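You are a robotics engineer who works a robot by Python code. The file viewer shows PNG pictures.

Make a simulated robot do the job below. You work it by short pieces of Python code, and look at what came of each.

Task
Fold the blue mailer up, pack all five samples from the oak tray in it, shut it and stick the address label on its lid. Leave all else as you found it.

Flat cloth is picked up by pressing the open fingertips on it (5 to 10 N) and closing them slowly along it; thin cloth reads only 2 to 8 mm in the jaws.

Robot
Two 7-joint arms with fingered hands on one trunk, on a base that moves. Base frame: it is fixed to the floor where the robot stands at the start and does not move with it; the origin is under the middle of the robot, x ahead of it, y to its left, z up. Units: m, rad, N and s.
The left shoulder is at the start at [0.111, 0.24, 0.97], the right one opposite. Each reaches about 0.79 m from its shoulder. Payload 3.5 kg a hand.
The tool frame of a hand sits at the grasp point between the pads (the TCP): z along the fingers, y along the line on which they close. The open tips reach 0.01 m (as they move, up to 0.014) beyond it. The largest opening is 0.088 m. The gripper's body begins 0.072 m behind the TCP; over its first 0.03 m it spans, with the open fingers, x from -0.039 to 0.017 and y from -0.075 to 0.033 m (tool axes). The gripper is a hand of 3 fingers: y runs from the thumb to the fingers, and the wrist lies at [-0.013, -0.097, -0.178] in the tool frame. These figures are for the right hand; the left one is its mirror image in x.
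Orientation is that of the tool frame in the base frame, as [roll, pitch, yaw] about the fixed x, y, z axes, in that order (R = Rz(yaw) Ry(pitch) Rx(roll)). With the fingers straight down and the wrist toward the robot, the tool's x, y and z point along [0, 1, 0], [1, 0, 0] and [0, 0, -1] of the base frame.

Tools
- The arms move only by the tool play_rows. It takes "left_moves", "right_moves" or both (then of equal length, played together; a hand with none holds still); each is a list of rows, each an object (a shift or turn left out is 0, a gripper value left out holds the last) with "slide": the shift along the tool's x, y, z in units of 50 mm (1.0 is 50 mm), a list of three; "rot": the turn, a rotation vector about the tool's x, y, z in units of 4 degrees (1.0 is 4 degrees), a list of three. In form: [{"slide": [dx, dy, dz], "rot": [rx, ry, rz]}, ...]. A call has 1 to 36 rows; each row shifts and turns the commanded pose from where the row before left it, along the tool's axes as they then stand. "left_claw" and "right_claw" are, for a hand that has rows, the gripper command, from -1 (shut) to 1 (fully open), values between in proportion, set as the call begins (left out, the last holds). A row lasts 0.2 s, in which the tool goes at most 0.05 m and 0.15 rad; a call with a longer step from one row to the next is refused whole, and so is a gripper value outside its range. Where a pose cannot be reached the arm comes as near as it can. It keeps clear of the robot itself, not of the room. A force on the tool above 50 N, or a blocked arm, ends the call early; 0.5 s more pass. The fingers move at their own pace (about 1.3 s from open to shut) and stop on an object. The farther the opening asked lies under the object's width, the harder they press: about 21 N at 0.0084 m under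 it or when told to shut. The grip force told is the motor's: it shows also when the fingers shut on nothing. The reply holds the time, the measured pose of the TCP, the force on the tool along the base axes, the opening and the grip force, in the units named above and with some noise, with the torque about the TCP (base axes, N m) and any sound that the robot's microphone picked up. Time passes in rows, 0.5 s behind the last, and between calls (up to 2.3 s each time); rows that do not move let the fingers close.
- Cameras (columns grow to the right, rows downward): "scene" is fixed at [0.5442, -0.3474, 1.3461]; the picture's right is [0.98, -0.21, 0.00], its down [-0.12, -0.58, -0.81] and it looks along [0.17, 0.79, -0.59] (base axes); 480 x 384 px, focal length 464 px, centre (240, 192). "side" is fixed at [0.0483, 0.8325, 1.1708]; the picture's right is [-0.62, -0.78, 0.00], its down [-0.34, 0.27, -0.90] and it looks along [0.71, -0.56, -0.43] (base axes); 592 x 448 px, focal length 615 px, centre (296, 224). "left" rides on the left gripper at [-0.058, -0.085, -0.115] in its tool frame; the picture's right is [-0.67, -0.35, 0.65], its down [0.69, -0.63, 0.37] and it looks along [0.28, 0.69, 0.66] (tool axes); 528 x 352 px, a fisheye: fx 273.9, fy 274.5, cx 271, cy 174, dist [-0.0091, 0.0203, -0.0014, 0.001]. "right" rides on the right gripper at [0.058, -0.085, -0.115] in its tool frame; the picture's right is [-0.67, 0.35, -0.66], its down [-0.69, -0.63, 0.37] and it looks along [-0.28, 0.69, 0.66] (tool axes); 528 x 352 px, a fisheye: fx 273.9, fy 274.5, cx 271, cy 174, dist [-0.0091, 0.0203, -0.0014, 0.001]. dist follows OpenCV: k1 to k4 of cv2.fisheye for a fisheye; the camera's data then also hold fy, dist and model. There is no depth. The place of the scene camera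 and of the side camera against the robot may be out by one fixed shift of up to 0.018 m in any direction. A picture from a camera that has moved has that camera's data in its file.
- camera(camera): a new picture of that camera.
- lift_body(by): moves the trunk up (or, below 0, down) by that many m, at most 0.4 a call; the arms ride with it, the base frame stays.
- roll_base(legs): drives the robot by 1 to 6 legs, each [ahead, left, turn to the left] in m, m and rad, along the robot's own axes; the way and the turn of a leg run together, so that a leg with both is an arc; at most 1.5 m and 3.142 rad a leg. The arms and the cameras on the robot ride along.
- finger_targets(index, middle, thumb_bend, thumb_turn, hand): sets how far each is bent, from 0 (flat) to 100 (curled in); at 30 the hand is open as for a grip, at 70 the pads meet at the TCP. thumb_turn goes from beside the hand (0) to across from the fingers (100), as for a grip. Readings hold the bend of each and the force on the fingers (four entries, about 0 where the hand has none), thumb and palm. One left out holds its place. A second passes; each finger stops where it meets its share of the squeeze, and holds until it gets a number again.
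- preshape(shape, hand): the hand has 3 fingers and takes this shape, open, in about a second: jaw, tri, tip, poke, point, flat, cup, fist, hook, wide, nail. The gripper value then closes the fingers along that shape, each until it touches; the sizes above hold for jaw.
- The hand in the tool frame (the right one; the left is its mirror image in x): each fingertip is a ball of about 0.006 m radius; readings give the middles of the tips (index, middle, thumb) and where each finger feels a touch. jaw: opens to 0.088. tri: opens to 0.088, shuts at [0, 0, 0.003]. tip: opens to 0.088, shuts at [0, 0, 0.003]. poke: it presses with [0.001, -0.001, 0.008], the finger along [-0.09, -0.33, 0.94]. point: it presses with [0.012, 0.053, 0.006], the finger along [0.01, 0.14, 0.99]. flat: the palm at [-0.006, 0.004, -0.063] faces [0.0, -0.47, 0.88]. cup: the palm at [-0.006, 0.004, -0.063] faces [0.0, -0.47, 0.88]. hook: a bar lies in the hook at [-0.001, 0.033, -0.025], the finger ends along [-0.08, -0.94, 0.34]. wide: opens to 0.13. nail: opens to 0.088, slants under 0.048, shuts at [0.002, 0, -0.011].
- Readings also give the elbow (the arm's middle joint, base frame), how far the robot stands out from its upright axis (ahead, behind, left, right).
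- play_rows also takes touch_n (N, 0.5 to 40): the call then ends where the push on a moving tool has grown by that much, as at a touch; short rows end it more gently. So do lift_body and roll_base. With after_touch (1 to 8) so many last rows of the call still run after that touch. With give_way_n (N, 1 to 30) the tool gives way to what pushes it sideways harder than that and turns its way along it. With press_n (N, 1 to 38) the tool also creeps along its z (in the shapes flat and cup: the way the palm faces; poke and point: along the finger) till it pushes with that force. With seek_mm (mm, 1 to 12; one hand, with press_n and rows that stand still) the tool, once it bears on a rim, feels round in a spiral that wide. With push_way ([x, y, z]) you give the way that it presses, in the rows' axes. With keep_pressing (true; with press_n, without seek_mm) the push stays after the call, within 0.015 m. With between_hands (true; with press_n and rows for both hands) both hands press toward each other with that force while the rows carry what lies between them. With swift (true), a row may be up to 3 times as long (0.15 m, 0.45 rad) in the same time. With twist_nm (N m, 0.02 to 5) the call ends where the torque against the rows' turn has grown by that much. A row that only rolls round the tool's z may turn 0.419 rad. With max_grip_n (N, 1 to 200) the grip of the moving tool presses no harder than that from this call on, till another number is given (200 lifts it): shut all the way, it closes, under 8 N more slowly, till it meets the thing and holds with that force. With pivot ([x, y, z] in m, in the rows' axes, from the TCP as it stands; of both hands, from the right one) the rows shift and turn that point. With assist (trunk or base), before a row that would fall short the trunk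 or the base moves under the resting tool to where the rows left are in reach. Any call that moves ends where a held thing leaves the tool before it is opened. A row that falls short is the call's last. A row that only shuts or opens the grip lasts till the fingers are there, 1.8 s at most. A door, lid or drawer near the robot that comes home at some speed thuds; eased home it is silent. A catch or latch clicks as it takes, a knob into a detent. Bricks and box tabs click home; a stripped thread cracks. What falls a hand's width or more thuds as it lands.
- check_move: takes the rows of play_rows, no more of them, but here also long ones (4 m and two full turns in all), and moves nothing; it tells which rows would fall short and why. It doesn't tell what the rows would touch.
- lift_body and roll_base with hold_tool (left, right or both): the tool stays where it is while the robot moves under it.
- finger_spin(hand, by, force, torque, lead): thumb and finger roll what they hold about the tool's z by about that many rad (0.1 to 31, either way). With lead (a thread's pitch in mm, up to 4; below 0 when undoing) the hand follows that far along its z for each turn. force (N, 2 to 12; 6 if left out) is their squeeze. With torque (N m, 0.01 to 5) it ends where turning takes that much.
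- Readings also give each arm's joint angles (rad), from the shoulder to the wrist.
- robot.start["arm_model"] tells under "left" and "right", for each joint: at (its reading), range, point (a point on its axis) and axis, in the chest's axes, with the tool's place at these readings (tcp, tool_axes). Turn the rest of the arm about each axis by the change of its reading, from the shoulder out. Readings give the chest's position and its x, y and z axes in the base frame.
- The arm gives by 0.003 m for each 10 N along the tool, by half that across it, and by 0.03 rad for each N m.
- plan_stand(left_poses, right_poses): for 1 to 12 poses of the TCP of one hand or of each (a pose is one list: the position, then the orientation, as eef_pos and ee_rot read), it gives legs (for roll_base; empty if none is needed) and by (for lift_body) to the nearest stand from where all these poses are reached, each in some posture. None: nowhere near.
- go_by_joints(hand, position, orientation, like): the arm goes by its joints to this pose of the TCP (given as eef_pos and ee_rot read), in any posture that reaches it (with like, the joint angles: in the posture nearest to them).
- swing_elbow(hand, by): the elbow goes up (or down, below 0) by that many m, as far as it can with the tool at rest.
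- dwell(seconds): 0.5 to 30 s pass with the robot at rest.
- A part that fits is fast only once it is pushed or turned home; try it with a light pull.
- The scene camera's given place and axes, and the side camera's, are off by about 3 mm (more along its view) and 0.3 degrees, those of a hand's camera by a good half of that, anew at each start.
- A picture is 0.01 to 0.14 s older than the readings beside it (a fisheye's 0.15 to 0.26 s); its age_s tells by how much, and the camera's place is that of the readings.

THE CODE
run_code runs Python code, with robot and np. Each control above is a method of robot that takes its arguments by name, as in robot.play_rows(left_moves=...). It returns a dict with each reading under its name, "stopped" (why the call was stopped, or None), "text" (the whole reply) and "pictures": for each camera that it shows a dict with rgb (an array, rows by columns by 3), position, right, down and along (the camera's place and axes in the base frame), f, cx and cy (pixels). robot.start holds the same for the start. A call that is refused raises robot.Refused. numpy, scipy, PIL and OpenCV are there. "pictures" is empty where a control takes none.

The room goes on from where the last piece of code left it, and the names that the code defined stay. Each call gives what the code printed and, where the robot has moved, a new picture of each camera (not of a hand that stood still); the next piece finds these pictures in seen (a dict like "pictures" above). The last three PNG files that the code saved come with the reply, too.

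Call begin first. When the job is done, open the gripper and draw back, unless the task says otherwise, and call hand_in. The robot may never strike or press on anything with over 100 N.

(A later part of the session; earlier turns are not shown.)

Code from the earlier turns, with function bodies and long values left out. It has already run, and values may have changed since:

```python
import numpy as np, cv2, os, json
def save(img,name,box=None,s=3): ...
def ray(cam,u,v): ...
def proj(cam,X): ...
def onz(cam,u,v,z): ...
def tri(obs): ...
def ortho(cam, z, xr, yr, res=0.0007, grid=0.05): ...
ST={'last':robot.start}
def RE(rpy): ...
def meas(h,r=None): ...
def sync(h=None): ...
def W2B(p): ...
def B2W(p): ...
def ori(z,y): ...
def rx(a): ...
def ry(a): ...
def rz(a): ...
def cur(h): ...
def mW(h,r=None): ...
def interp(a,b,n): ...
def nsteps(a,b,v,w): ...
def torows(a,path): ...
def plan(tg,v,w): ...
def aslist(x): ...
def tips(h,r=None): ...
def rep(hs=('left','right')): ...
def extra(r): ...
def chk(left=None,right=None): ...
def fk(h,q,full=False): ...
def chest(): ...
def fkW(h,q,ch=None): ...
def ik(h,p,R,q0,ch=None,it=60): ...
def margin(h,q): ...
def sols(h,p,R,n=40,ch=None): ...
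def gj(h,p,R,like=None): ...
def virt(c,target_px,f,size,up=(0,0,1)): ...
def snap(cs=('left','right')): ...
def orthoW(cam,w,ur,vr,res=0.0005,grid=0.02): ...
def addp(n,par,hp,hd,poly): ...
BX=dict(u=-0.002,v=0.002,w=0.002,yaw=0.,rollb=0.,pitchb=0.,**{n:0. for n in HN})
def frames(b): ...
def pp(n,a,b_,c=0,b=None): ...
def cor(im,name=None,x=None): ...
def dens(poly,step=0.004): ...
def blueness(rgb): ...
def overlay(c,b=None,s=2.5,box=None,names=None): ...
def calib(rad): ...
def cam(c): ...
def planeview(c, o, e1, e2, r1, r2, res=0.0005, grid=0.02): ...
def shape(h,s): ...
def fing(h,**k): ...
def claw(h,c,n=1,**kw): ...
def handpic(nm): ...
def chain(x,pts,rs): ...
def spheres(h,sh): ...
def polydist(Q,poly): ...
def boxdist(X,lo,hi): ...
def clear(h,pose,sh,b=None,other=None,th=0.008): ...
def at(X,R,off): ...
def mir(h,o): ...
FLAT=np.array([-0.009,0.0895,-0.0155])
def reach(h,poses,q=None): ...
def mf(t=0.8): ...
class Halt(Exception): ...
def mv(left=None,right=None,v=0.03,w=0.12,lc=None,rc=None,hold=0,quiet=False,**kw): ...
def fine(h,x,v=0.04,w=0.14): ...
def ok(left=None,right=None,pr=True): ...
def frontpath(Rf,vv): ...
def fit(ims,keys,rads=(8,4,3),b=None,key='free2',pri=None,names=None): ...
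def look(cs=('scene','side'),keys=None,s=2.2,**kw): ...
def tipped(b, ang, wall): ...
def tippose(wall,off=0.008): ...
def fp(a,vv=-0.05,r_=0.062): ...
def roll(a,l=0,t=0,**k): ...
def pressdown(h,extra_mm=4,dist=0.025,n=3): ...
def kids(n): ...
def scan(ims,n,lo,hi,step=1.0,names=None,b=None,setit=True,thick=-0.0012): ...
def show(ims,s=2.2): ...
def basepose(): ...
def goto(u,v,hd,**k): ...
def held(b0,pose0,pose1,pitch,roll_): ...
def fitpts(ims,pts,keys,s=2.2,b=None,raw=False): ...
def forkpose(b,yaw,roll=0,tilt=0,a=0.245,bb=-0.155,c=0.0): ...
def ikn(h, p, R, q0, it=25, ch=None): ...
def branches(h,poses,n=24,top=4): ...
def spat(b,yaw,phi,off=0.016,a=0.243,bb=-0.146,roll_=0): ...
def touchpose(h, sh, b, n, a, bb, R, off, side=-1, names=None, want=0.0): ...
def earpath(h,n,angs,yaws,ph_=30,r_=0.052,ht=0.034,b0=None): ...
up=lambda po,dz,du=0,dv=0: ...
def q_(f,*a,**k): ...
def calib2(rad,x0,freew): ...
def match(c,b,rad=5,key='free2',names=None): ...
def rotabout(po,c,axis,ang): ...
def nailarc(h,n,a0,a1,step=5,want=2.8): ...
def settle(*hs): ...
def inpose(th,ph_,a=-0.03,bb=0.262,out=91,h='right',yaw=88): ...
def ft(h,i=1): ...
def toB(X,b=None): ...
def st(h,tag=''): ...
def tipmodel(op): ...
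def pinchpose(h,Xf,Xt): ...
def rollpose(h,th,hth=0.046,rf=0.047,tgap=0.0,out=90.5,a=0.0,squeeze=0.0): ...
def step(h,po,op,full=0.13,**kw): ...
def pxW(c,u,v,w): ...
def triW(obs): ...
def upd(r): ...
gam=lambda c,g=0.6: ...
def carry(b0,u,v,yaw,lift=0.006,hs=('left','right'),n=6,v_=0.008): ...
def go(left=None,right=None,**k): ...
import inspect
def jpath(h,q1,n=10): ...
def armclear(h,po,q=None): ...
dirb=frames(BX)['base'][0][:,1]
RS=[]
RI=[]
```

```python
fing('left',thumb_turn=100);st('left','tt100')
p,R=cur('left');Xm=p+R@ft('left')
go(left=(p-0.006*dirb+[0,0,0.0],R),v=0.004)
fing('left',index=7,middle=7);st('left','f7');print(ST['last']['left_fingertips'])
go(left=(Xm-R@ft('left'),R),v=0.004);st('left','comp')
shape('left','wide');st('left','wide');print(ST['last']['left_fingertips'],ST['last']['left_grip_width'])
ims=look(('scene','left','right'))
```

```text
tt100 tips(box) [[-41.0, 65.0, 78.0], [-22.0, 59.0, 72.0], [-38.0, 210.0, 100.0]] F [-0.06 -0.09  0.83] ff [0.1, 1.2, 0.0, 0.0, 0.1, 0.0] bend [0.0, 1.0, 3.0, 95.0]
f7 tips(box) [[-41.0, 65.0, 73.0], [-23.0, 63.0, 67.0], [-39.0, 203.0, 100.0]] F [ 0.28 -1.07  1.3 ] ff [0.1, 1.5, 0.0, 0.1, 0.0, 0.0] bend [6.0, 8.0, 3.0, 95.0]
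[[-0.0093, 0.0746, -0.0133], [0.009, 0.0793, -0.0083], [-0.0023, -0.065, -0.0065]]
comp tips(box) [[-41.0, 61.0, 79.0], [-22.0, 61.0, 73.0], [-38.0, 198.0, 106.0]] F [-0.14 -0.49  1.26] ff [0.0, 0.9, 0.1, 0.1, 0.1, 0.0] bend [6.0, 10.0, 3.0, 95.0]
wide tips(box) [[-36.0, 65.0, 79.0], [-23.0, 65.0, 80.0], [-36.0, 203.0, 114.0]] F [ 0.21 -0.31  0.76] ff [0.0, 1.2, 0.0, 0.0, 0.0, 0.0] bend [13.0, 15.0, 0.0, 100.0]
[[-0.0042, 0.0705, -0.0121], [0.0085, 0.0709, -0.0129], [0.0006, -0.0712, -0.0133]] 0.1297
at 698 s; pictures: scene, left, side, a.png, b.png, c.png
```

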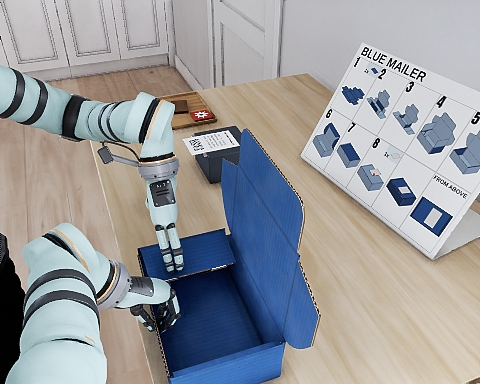

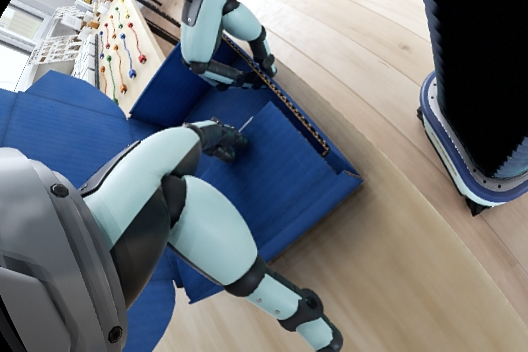

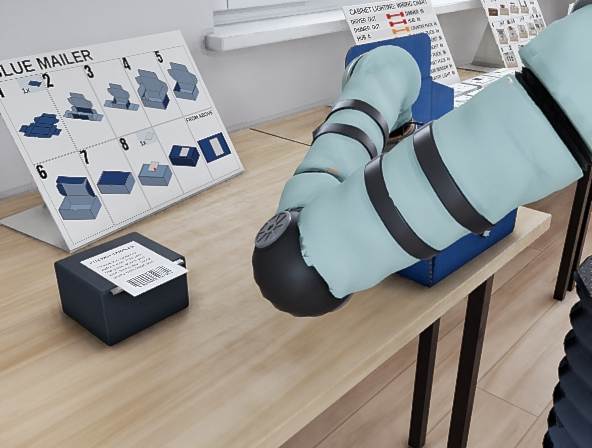

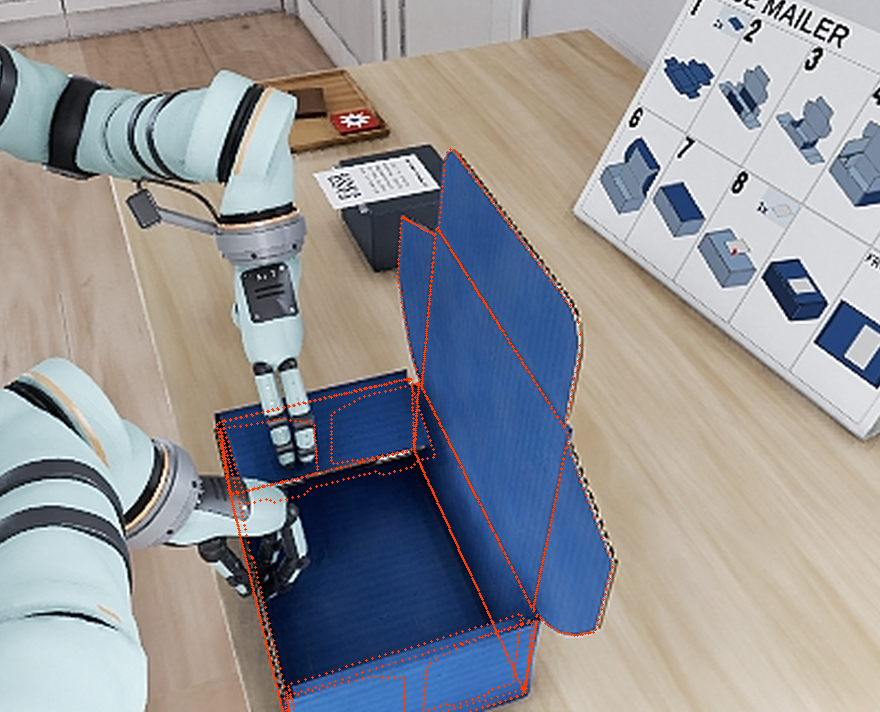

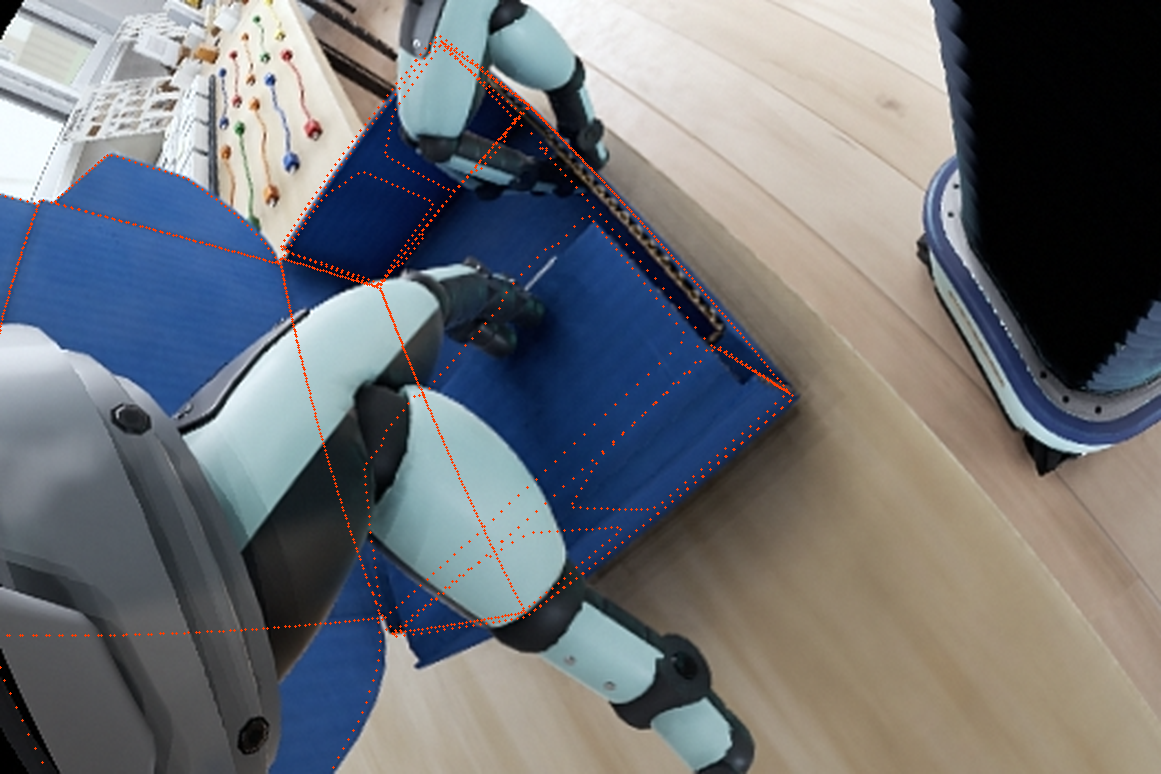

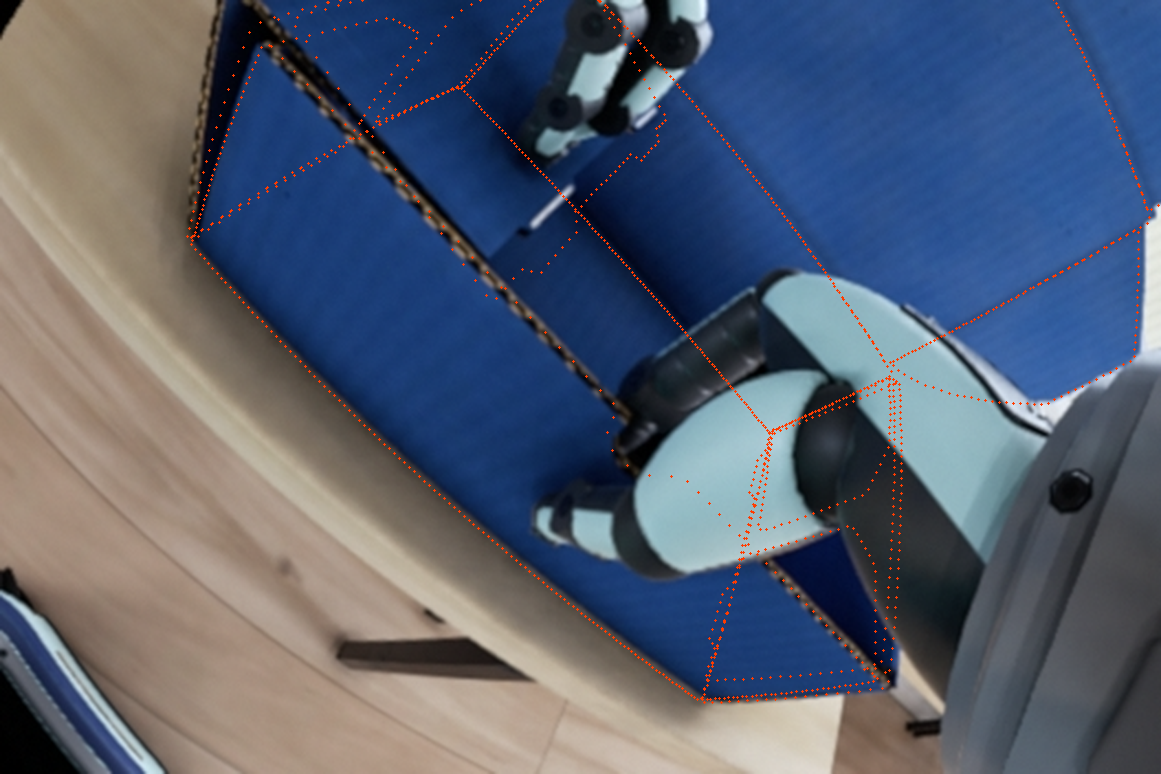

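```python
claw('left',1,1,max_grip_n=200)
seq=[((-0.025,0.069,0.079),(-0.025,0.208,0.09)),((-0.018,0.070,0.078),(-0.018,0.205,0.062)),((-0.01,0.070,0.078),(-0.01,0.18,0.055)),((-0.003,0.070,0.078),(-0.003,0.155,0.053)),((0,0.069,0.077),(0,0.14,0.052)),((0,0.066,0.074),(0,0.129,0.052))]
for f_,t_ in seq:
    po,op=pinchpose('left',pp('base',*f_),pp('base',*t_));print(op,clear('left',po,'wide' if op>0.1 else op/0.044-1,dict(BX,outL=82,spL=54,inL=54),th=0.004,other=(cur('right'),-1)),ok(left=po))
for f_,t_ in seq:
    po,op=pinchpose('left',pp('base',*f_),pp('base',*t_));step('left',po,op);st('left','%.3f'%op)
BX.update(outL=90,spL=53,inL=53)
ims=look(('scene','left','right'))
```

```text
0.12763457247038842 {'inL': ('middle', -1.5)} True
0.12414484175576504 {'inL': ('middle', -0.7)} True
0.1005788236279416 {} True
0.07680022573334676 {'inL': ('index', -3.3)} True
0.06347283706623524 {'outL': ('thumb', 1.6), 'spL': ('thumb', 1.9), 'inL': ('index', -4.2)} True
0.05493080248281149 {'outL': ('thumb', -7.5), 'spL': ('thumb', -6.6), 'inL': ('index', -6.6)} True
0.128 tips(box) [[-33.0, 65.0, 76.0], [-18.0, 65.0, 77.0], [-26.0, 204.0, 88.0]] F [-0.67 -0.19  0.84] ff [0.1, 0.9, 0.0, 0.1, 0.0, 0.1] bend [14.0, 16.0, 0.0, 100.0]
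0.124 tips(box) [[-25.0, 69.0, 78.0], [-11.0, 68.0, 77.0], [-20.0, 202.0, 62.0]] F [-0.29 -0.45  0.61] ff [0.0, 0.7, 0.1, 0.1, 0.0, 0.0] bend [17.0, 17.0, 0.0, 100.0]
0.101 tips(box) [[-17.0, 68.0, 78.0], [-3.0, 65.0, 77.0], [-11.0, 177.0, 52.0]] F [-0.19  0.33  0.39] ff [0.2, 0.7, 0.0, 0.1, 0.0, 0.0] bend [25.0, 24.0, 4.0, 99.0]
0.077 tips(box) [[-9.0, 68.0, 75.0], [5.0, 68.0, 76.0], [-3.0, 154.0, 50.0]] F [-0.54  0.04  1.05] ff [0.7, 0.2, 0.1, 0.1, 0.0, 0.0] bend [35.0, 35.0, 35.0, 98.0]
0.063 tips(box) [[-7.0, 66.0, 76.0], [8.0, 67.0, 77.0], [-2.0, 139.0, 49.0]] F [-0.76  0.36  0.89] ff [0.3, 0.4, 0.0, 0.1, 0.0, 0.0] bend [41.0, 41.0, 41.0, 99.0]
0.055 tips(box) [[-7.0, 67.0, 71.0], [8.0, 66.0, 71.0], [-1.0, 126.0, 50.0]] F [ 0.18  1.7  -0.12] ff [0.6, 0.4, 0.1, 0.1, 2.1, 0.0] bend [47.0, 46.0, 44.0, 99.0]
at 709 s; pictures: scene, left, side, a.png, b.png, c.png
```

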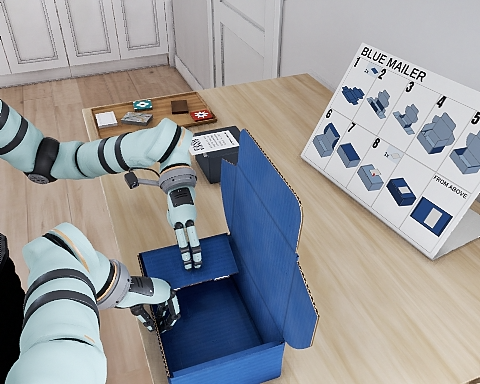

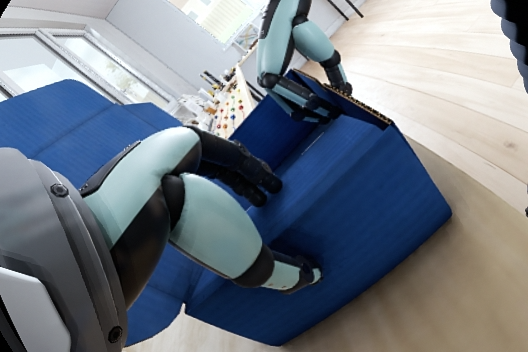

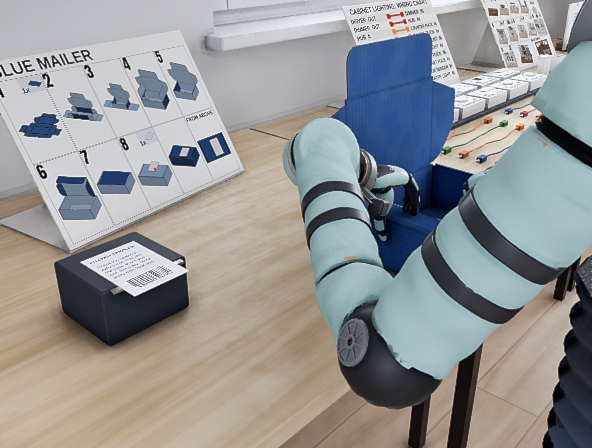

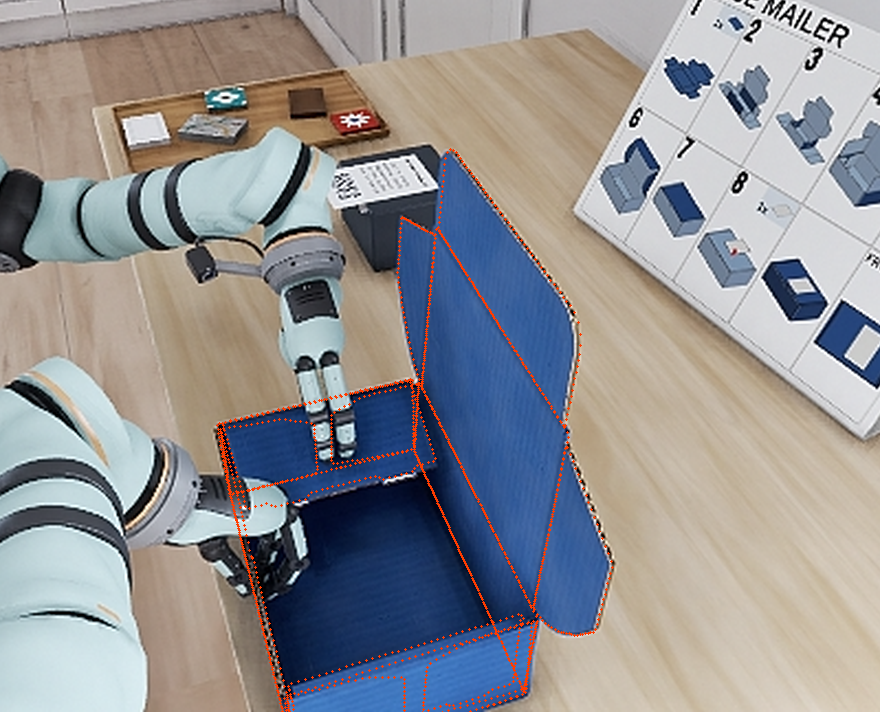

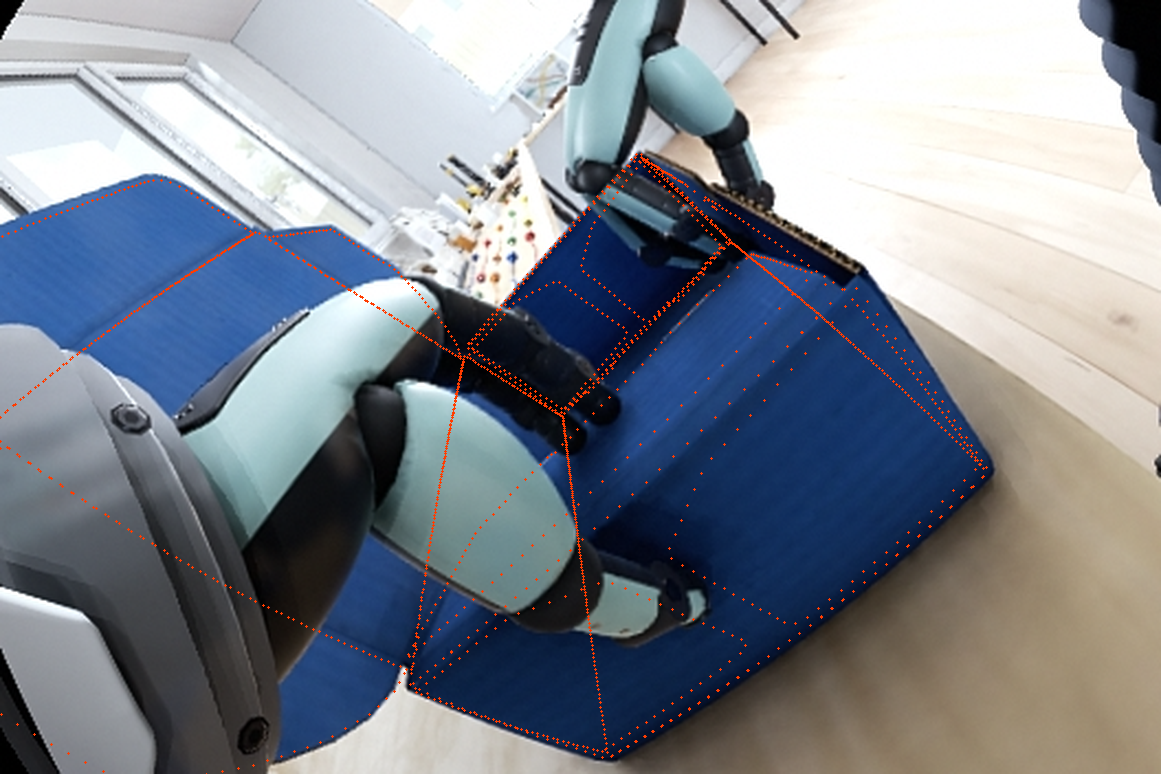

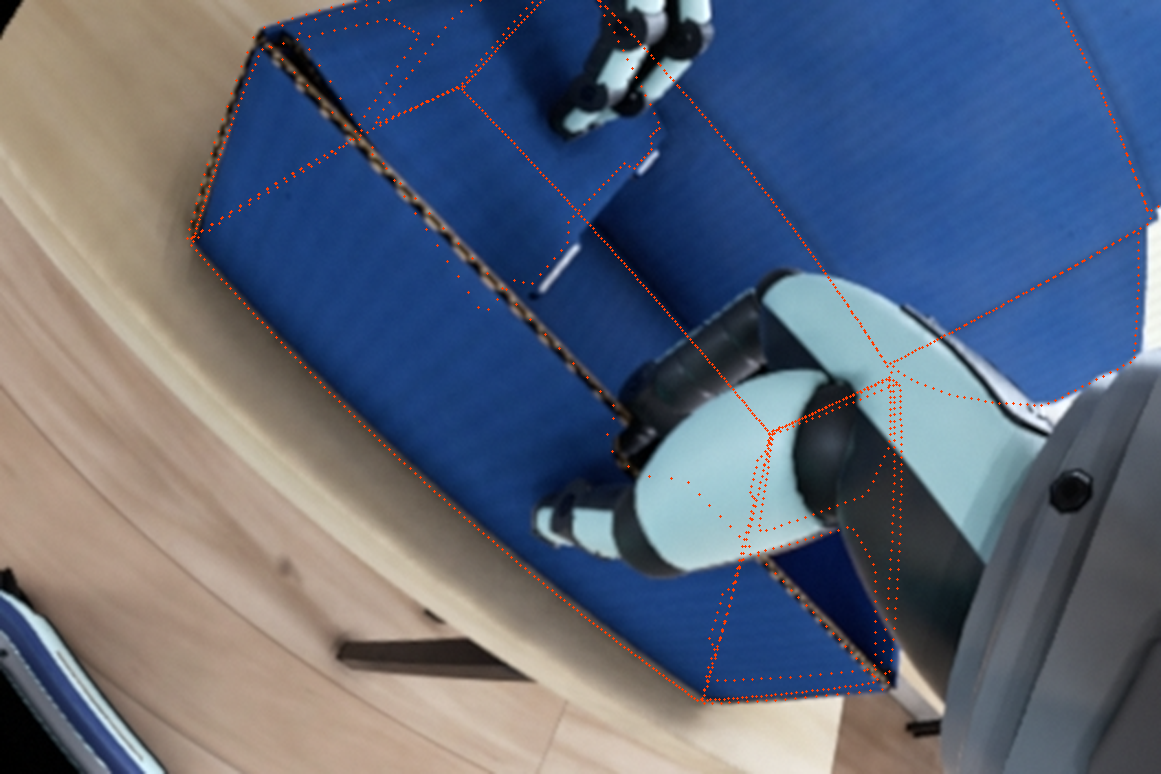

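```python
RR=[]
for th,hth,rf in zip([114,122,130,138,146,153,160,166],[.052,.05,.047,.044,.04,.037,.034,.032],[.05,.05,.05,.05,.051,.052,.052,.052]):
    (po,op),b=rollpose('left',th,hth=hth,rf=rf,tgap=0.0005);RR.append((po,op))
    print(th,po[0],'%.3f'%op,np.round(po[1][:,2],2),clear('left',po,op/0.044-1,b,th=0.004,other=(cur('right'),-1)))
print(ok(left=[r[0] for r in RR]))
for po,op in RR:
    step('left',po,op);st('left','%.3f'%op)
BX.update(outL=90,spL=83,inL=83)
ims=look(('scene','left','right'))
```

```text
114 [-0.0146 -0.0207  0.0649] 0.053 [-0.01 -0.27 -0.96] {'feL': ('thumb', 3.1), 'outL': ('thumb', 0.3), 'spL': ('thumb', 1.9), 'inL': ('index', -0.7)}
122 [-0.0146 -0.0198  0.0605] 0.050 [-0.01 -0.2  -0.98] {'feL': ('thumb', 3.2), 'outL': ('thumb', 0.0), 'spL': ('thumb', 0.5), 'inL': ('index', -0.6)}
130 [-0.0145 -0.0184  0.0557] 0.046 [-0.01 -0.15 -0.99] {'feL': ('thumb', 3.1), 'outL': ('thumb', -0.6), 'spL': ('thumb', -0.2), 'inL': ('index', -0.6)}
138 [-0.0145 -0.0165  0.0512] 0.042 [-0.   -0.1  -0.99] {'feL': ('thumb', 3.1), 'outL': ('thumb', -1.2), 'spL': ('thumb', -0.5), 'inL': ('index', -0.5)}
146 [-0.0144 -0.0145  0.0461] 0.038 [-0.   -0.06 -1.  ] {'feL': ('thumb', 2.9), 'outL': ('thumb', -1.7), 'spL': ('thumb', -1.0), 'inL': ('index', -0.4)}
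153 [-0.0143 -0.0124  0.042 ] 0.033 [-0.   -0.02 -1.  ] {'feL': ('thumb', 2.5), 'outL': ('thumb', -2.2), 'spL': ('thumb', -1.6), 'inL': ('index', -0.3)}
160 [-0.0142 -0.0098  0.0387] 0.028 [ 0.    0.01 -1.  ] {'feL': ('thumb', 2.8), 'outL': ('thumb', -1.1), 'spL': ('thumb', -0.5), 'inL': ('index', -0.2)}
166 [-0.0142 -0.0074  0.0365] 0.023 [ 0.    0.03 -1.  ] {'feL': ('thumb', 3.3), 'outL': ('thumb', -0.6), 'spL': ('thumb', 0.2), 'inL': ('index', -0.1)}
True
0.053 tips(box) [[-7.0, 65.0, 65.0], [7.0, 64.0, 66.0], [-2.0, 127.0, 49.0]] F [-0.42  0.76  2.06] ff [0.6, 0.6, 0.0, 0.0, 0.9, 0.1] bend [47.0, 46.0, 44.0, 99.0]
0.050 tips(box) [[-6.0, 67.0, 60.0], [9.0, 66.0, 59.0], [0.0, 128.0, 48.0]] F [-0.71  1.88  1.82] ff [0.5, 0.3, 0.1, 0.0, 1.4, 0.1] bend [49.0, 49.0, 48.0, 99.0]
0.046 tips(box) [[-5.0, 72.0, 53.0], [8.0, 70.0, 53.0], [-1.0, 128.0, 45.0]] F [-0.03  0.82  1.82] ff [0.5, 0.8, 0.0, 0.0, 1.5, 0.0] bend [51.0, 50.0, 49.0, 100.0]
0.042 tips(box) [[-7.0, 73.0, 47.0], [9.0, 72.0, 49.0], [0.0, 126.0, 43.0]] F [0.36 0.92 2.7 ] ff [1.3, 0.3, 0.0, 0.1, 1.2, 0.1] bend [52.0, 52.0, 51.0, 100.0]
0.038 tips(box) [[-6.0, 79.0, 41.0], [7.0, 78.0, 42.0], [-1.0, 128.0, 38.0]] F [0.64 0.78 2.98] ff [1.5, 0.3, 0.0, 0.1, 1.7, 0.0] bend [55.0, 54.0, 53.0, 100.0]
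0.033 tips(box) [[-5.0, 83.0, 35.0], [9.0, 82.0, 35.0], [1.0, 127.0, 35.0]] F [0.09 1.38 2.96] ff [1.2, 0.5, 0.0, 0.0, 1.0, 0.0] bend [57.0, 56.0, 55.0, 100.0]
0.028 tips(box) [[-7.0, 89.0, 32.0], [7.0, 88.0, 32.0], [-2.0, 126.0, 32.0]] F [0.25 1.87 3.33] ff [1.2, 0.3, 0.0, 0.1, 1.5, 0.1] bend [60.0, 59.0, 58.0, 100.0]
0.023 tips(box) [[-6.0, 90.0, 30.0], [9.0, 90.0, 29.0], [-1.0, 126.0, 31.0]] F [-0.28 -0.77  2.2 ] ff [2.0, 1.1, 0.0, 0.0, 1.7, 0.1] bend [61.0, 60.0, 59.0, 100.0]
at 721 s; pictures: scene, left, side, a.png, b.png, c.png
```

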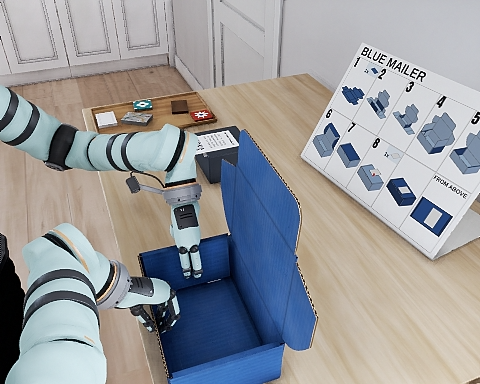

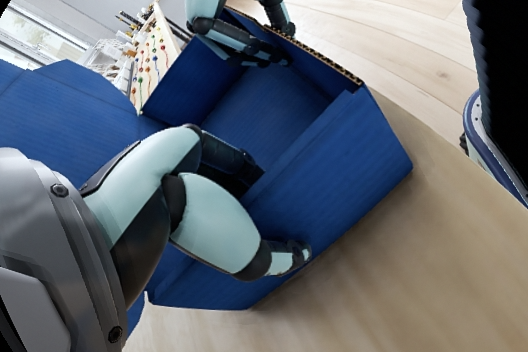

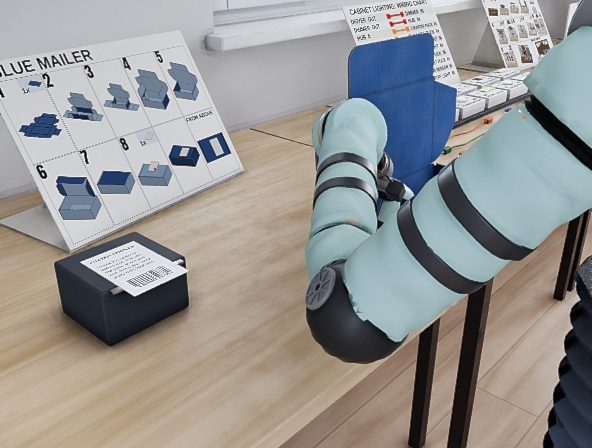

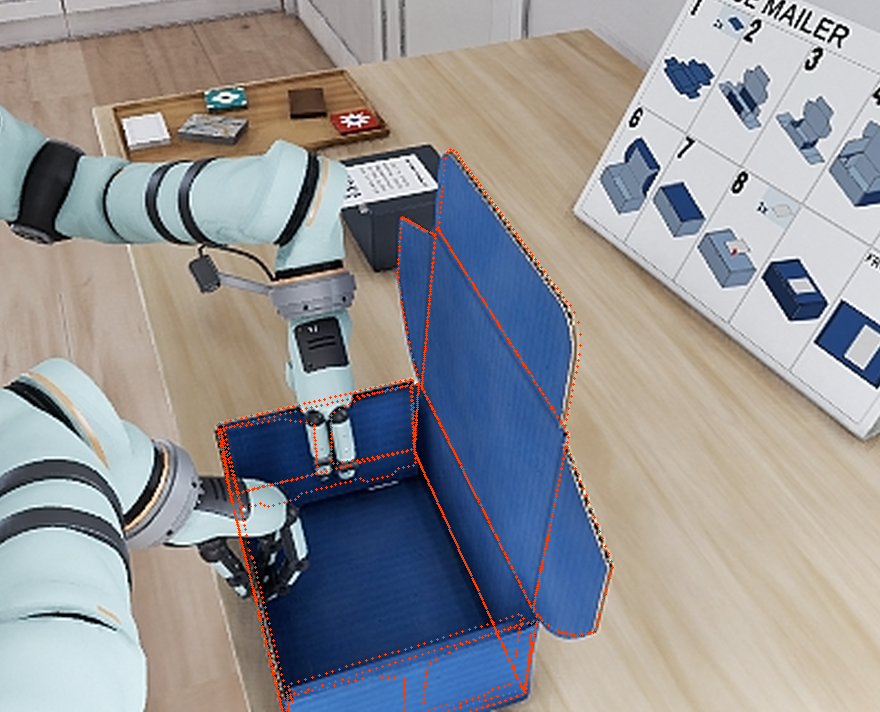

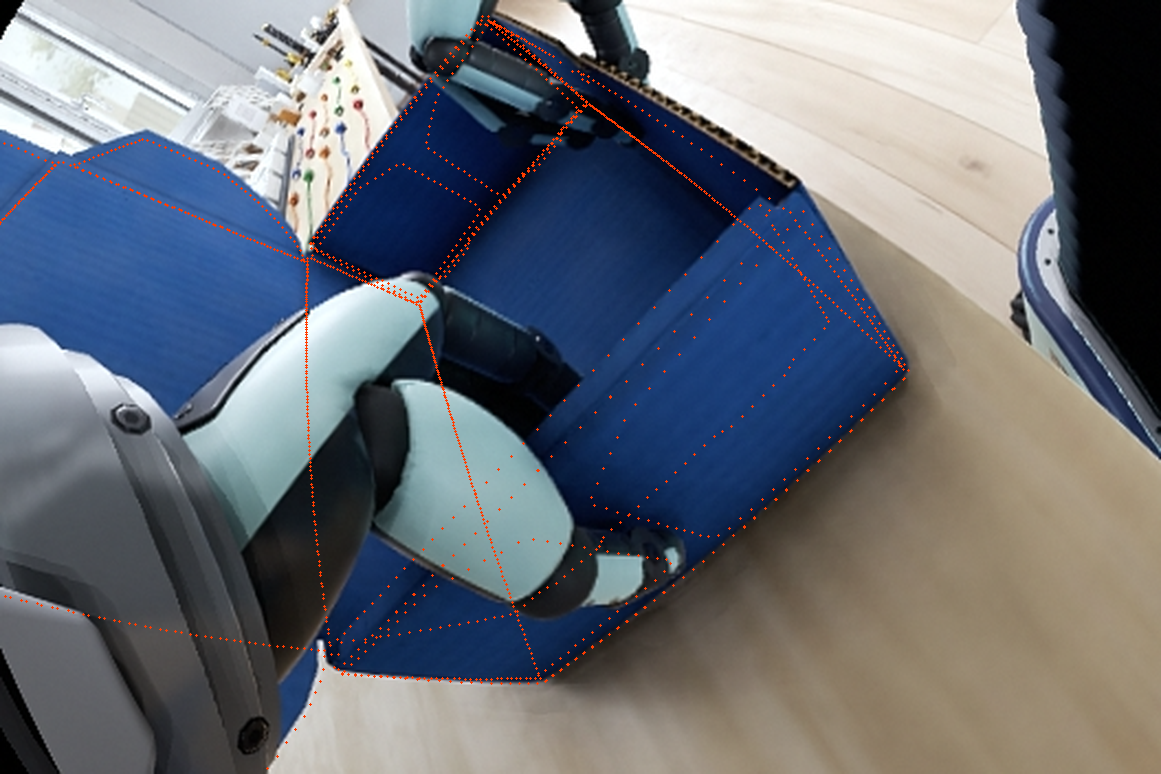

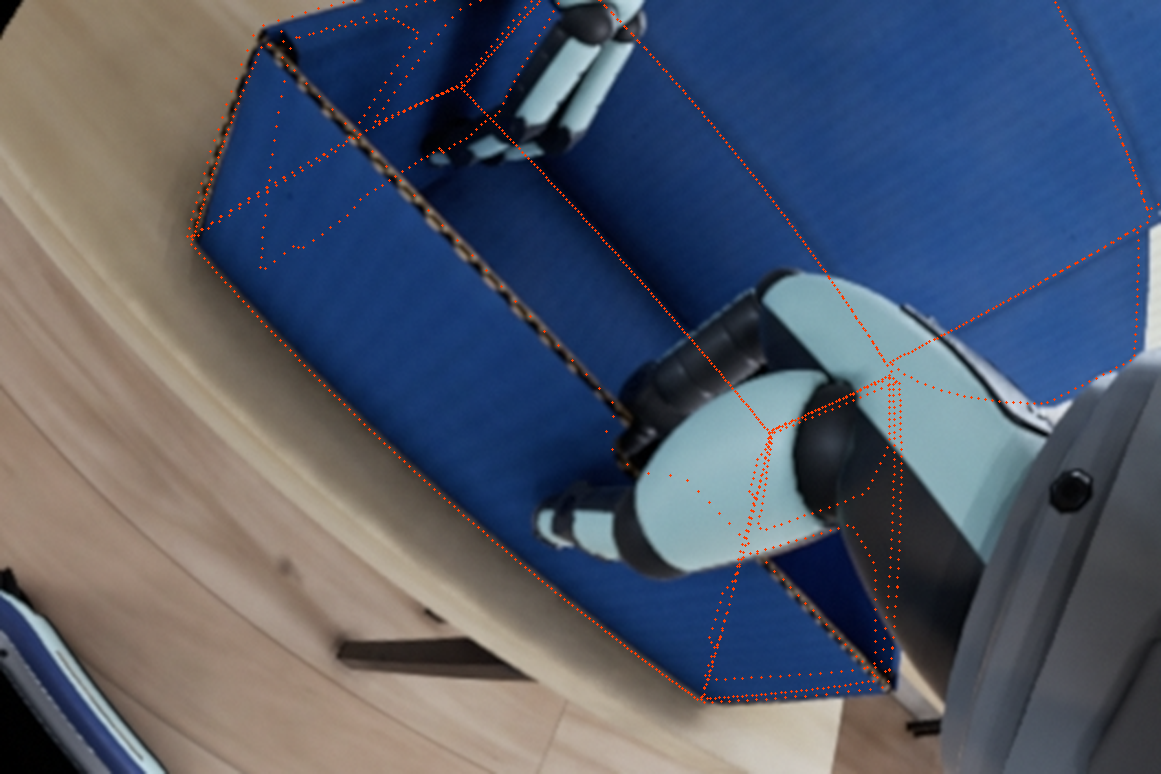

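```python
po,op=pinchpose('left',pp('base',0,0.0905,0.0235),pp('base',0,0.128,0.029));print(op,clear('left',po,op/0.044-1,th=0.004))
step('left',po,0.026);st('left','low')
po2=(po[0]+0.003*dirb,po[1])
try:
    mv(left=po2,lc=-1,v=0.0008,hold=4,quiet=True)
except Halt as e: print(e)
st('left','shut');print(ST['last']['left_grip_width'],ST['last']['left_gripper_force'])
BX.update(outL=90,spL=90,inL=90)
ims=look(('scene','left','right'))
```

```text
0.026101187316494454 {'feL': ('thumb', -0.5), 'beL': ('thumb', 1.9), 'outL': ('thumb', -7.7), 'spL': ('thumb', -7.5), 'inL': ('thumb', 0.4)}
low tips(box) [[-6.0, 87.0, 22.0], [8.0, 88.0, 22.0], [-1.0, 127.0, 27.0]] F [-0.03 -1.74  3.6 ] ff [1.8, 1.5, 0.0, 0.0, 0.4, 0.0] bend [58.0, 59.0, 58.0, 100.0]
shut tips(box) [[-6.0, 98.0, 23.0], [10.0, 97.0, 22.0], [-1.0, 124.0, 27.0]] F [1.35 2.27 0.41] ff [9.0, 3.8, 0.0, 0.1, 16.3, 0.1] bend [66.0, 64.0, 61.0, 100.0]
0.0177 21.4
at 726 s; pictures: scene, left, side, a.png, b.png, c.png
```

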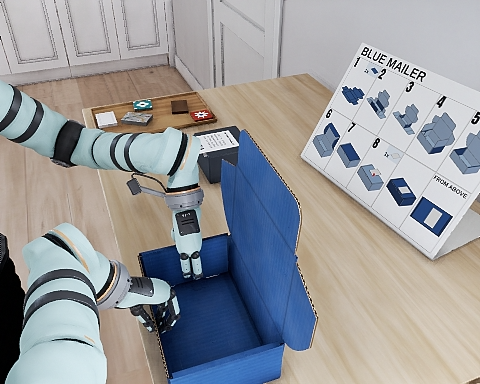

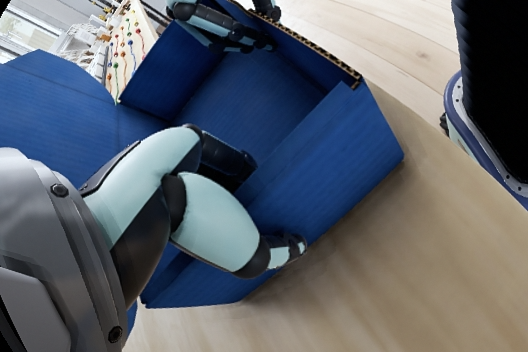

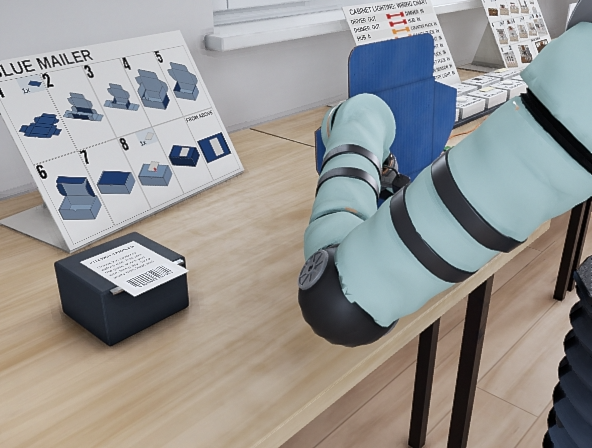

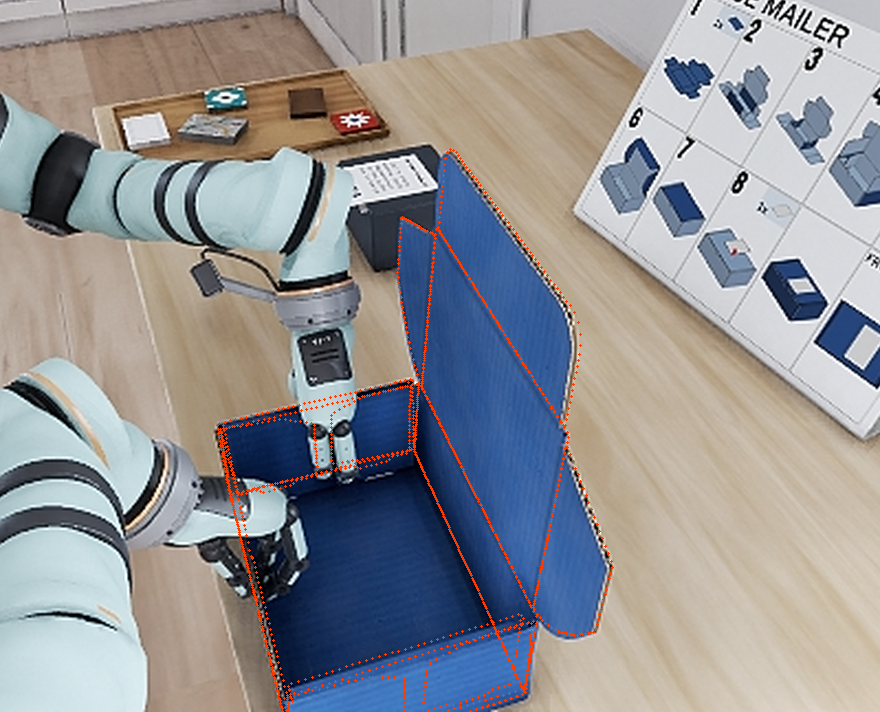

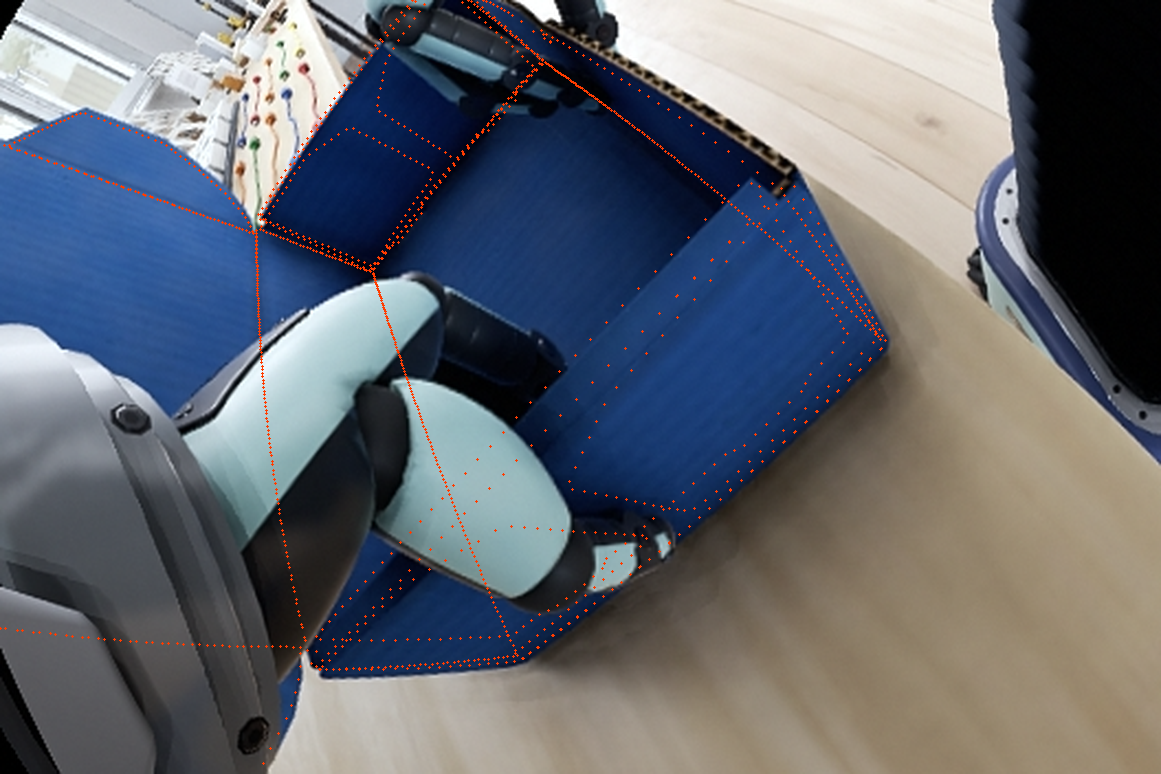

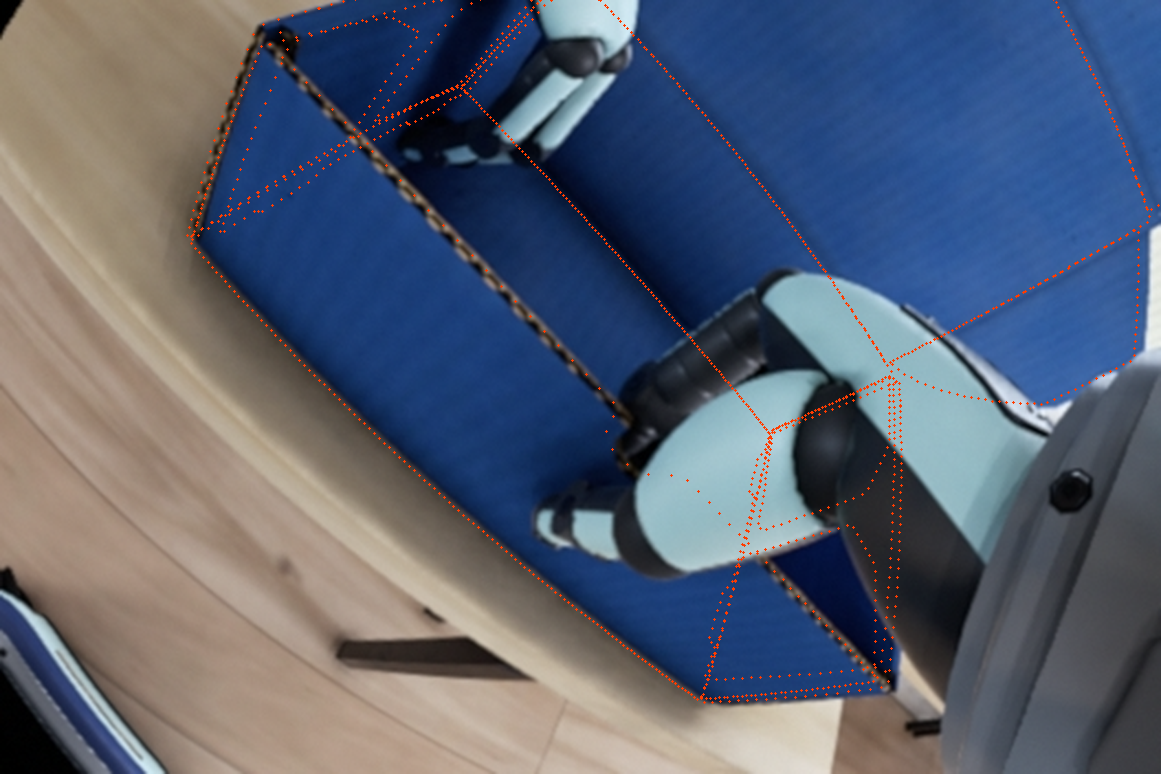

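```python
for i in range(3):
    claw('left',-1,5);print(ST['last']['left_grip_width'],ST['last']['left_gripper_force'],ST['last']['left_finger forces'])
st('left');print(ST['last']['text'])
c=cam('scene');save(c['rgb'],'a.png',(120,215,260,310),7)
```

```text
0.0177 21.7 [7.6, 3.0, 0.1, 0.1, 15.9, 0.0]
0.0177 20.8 [7.0, 2.9, 0.0, 0.0, 15.6, 0.1]
0.0173 20.7 [7.5, 2.7, 0.0, 0.1, 16.6, 0.1]
 tips(box) [[-6.0, 102.0, 22.0], [9.0, 102.0, 22.0], [0.0, 124.0, 26.0]] F [1.89 6.3  0.12] ff [7.2, 2.5, 0.0, 0.0, 16.3, 0.0] bend [68.0, 67.0, 61.0, 100.0]
t: 729.8
left_eef_pos: [0.5763, 0.2296, 0.7474]
left_ee_rot: [-2.997, -0.002, 0.117]
left_ft_force: [1.5, 6.4, 0.4]
left_mean force: [0.88, 6.52, 0.12]
left_wrist_torque: [-0.04, -0.02, 0.05]
left_grip_width: 0.0172
left_gripper_force: 20.6
left_shape: wide
left_bend: [68.0, 67.0, 61.0, 100.0]
left_finger forces: [7.2, 2.5, 0.0, 0.0, 16.3, 0.0]
left_fingertips: [[-0.0048, 0.0108, 0.0021], [0.0098, 0.0107, 0.0021], [0.0011, -0.0121, 0.0009]]
left_touch: [[-0.0048, 0.0071, 0.0022], [0.01, 0.0078, 0.0031], [0.0013, -0.0082, 0.0004]]
left_joint angles: [0.641, 0.548, -0.464, 1.789, 1.536, -1.759, -0.035]
left_elbow: [0.3764, 0.4976, 0.8735]
right_eef_pos: [0.5137, 0.1035, 0.7631]
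right_ee_rot: [3.141, 0.009, 1.703]
right_ft_force: [-1.3, -4.0, 8.0]
right_mean force: [-1.11, -3.51, 7.75]
right_wrist_torque: [-0.06, 0.04, 0.01]
right_grip_width: 0.0
right_gripper_force: 20.3
right_shape: jaw
right_bend: [70.0, 71.0, 70.0, 100.0]
right_finger forces: [14.6, 6.6, 0.0, 0.0, 22.0, 0.1]
right_fingertips: [[0.0037, 0.0041, 0.0037], [-0.01, 0.0038, 0.0024], [-0.0016, -0.005, 0.0025]]
right_touch: [[0.0048, 0.0008, 0.0035], [-0.0104, 0.001, 0.0018], [-0.0011, -0.0019, 0.0033]]
right_joint angles: [1.377, 0.627, -1.593, 2.093, 0.958, -1.669, 2.217]
right_elbow: [0.4282, -0.1959, 1.0206]
trunk travel left (down, up): [-0.185, 0.27]
robot x, y, heading: [0.0993, 0.162, -0.113]
stands out: [0.51, 0.259, 0.439, 0.381]
chest position: [0.1326, 0.1596, 1.1068]
chest axes: [[0.9744, -0.1147, -0.1936], [0.1167, 0.9932, -0.0009], [0.1924, -0.0217, 0.9811]]
at 730 s; pictures: scene, side, a.png
```

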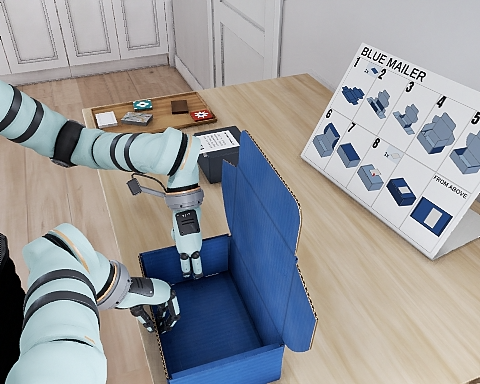

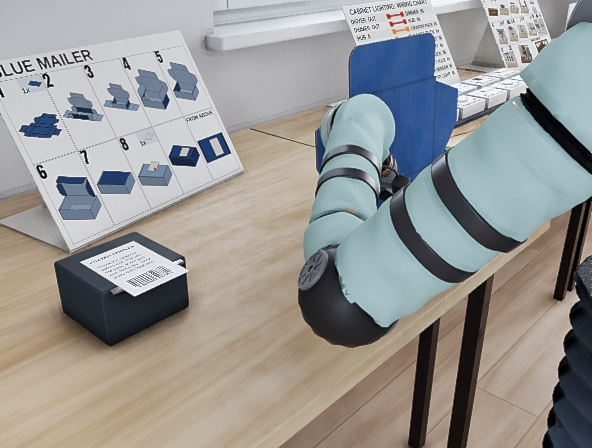

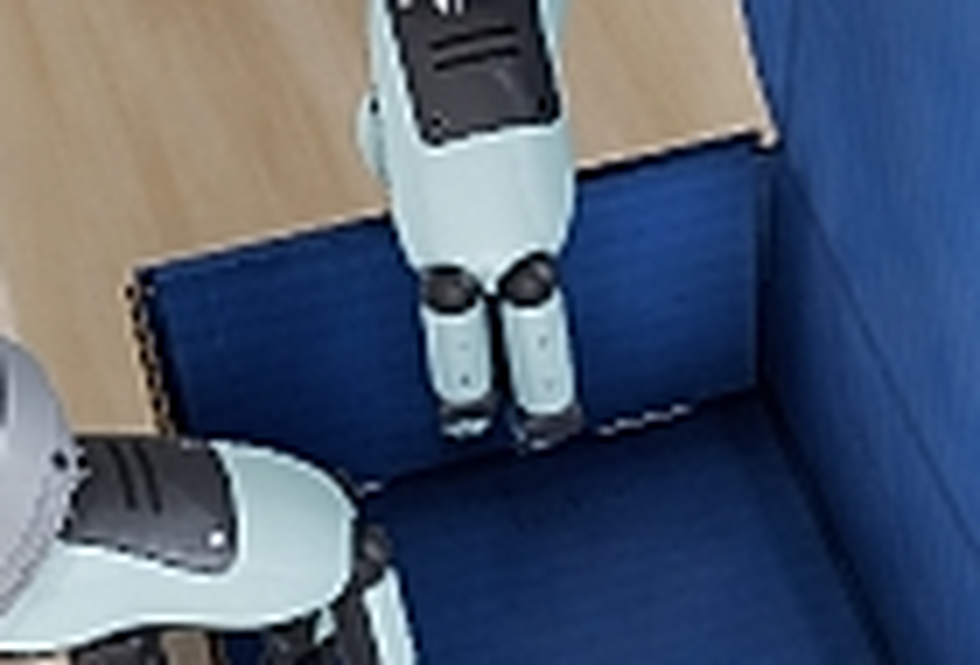

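```python
for i in range(3):
    p,R=cur('left')
    try: mv(left=(p+0.0012*dirb,R),lc=-1,v=0.0006,hold=3,quiet=True)
    except Halt as e: print(e)
    st('left');print(ST['last']['left_grip_width'],ST['last']['right_ft_force'])
c=cam('scene');save(c['rgb'],'a.png',(120,215,260,310),7)
```

```text
tips(box) [[-5.0, 102.0, 24.0], [10.0, 102.0, 24.0], [0.0, 124.0, 27.0]] F [2.82 5.79 0.16] ff [6.5, 2.0, 0.0, 0.1, 14.5, 0.1] bend [69.0, 67.0, 62.0, 100.0]
0.0163 [-0.8, -4.5, 8.1]
 tips(box) [[-6.0, 106.0, 25.0], [8.0, 104.0, 25.0], [0.0, 121.0, 28.0]] F [ 2.82  5.44 -0.51] ff [8.5, 3.7, 0.0, 0.0, 17.5, 0.0] bend [70.0, 70.0, 64.0, 100.0]
0.0108 [-1.3, -3.8, 7.3]
 tips(box) [[-7.0, 105.0, 22.0], [7.0, 105.0, 23.0], [-2.0, 123.0, 25.0]] F [3.37 2.48 1.4 ] ff [9.5, 4.9, 0.1, 0.0, 16.9, 0.0] bend [70.0, 70.0, 64.0, 100.0]
0.0101 [-1.5, -3.5, 7.6]
at 735 s; pictures: scene, left, side, a.png
```

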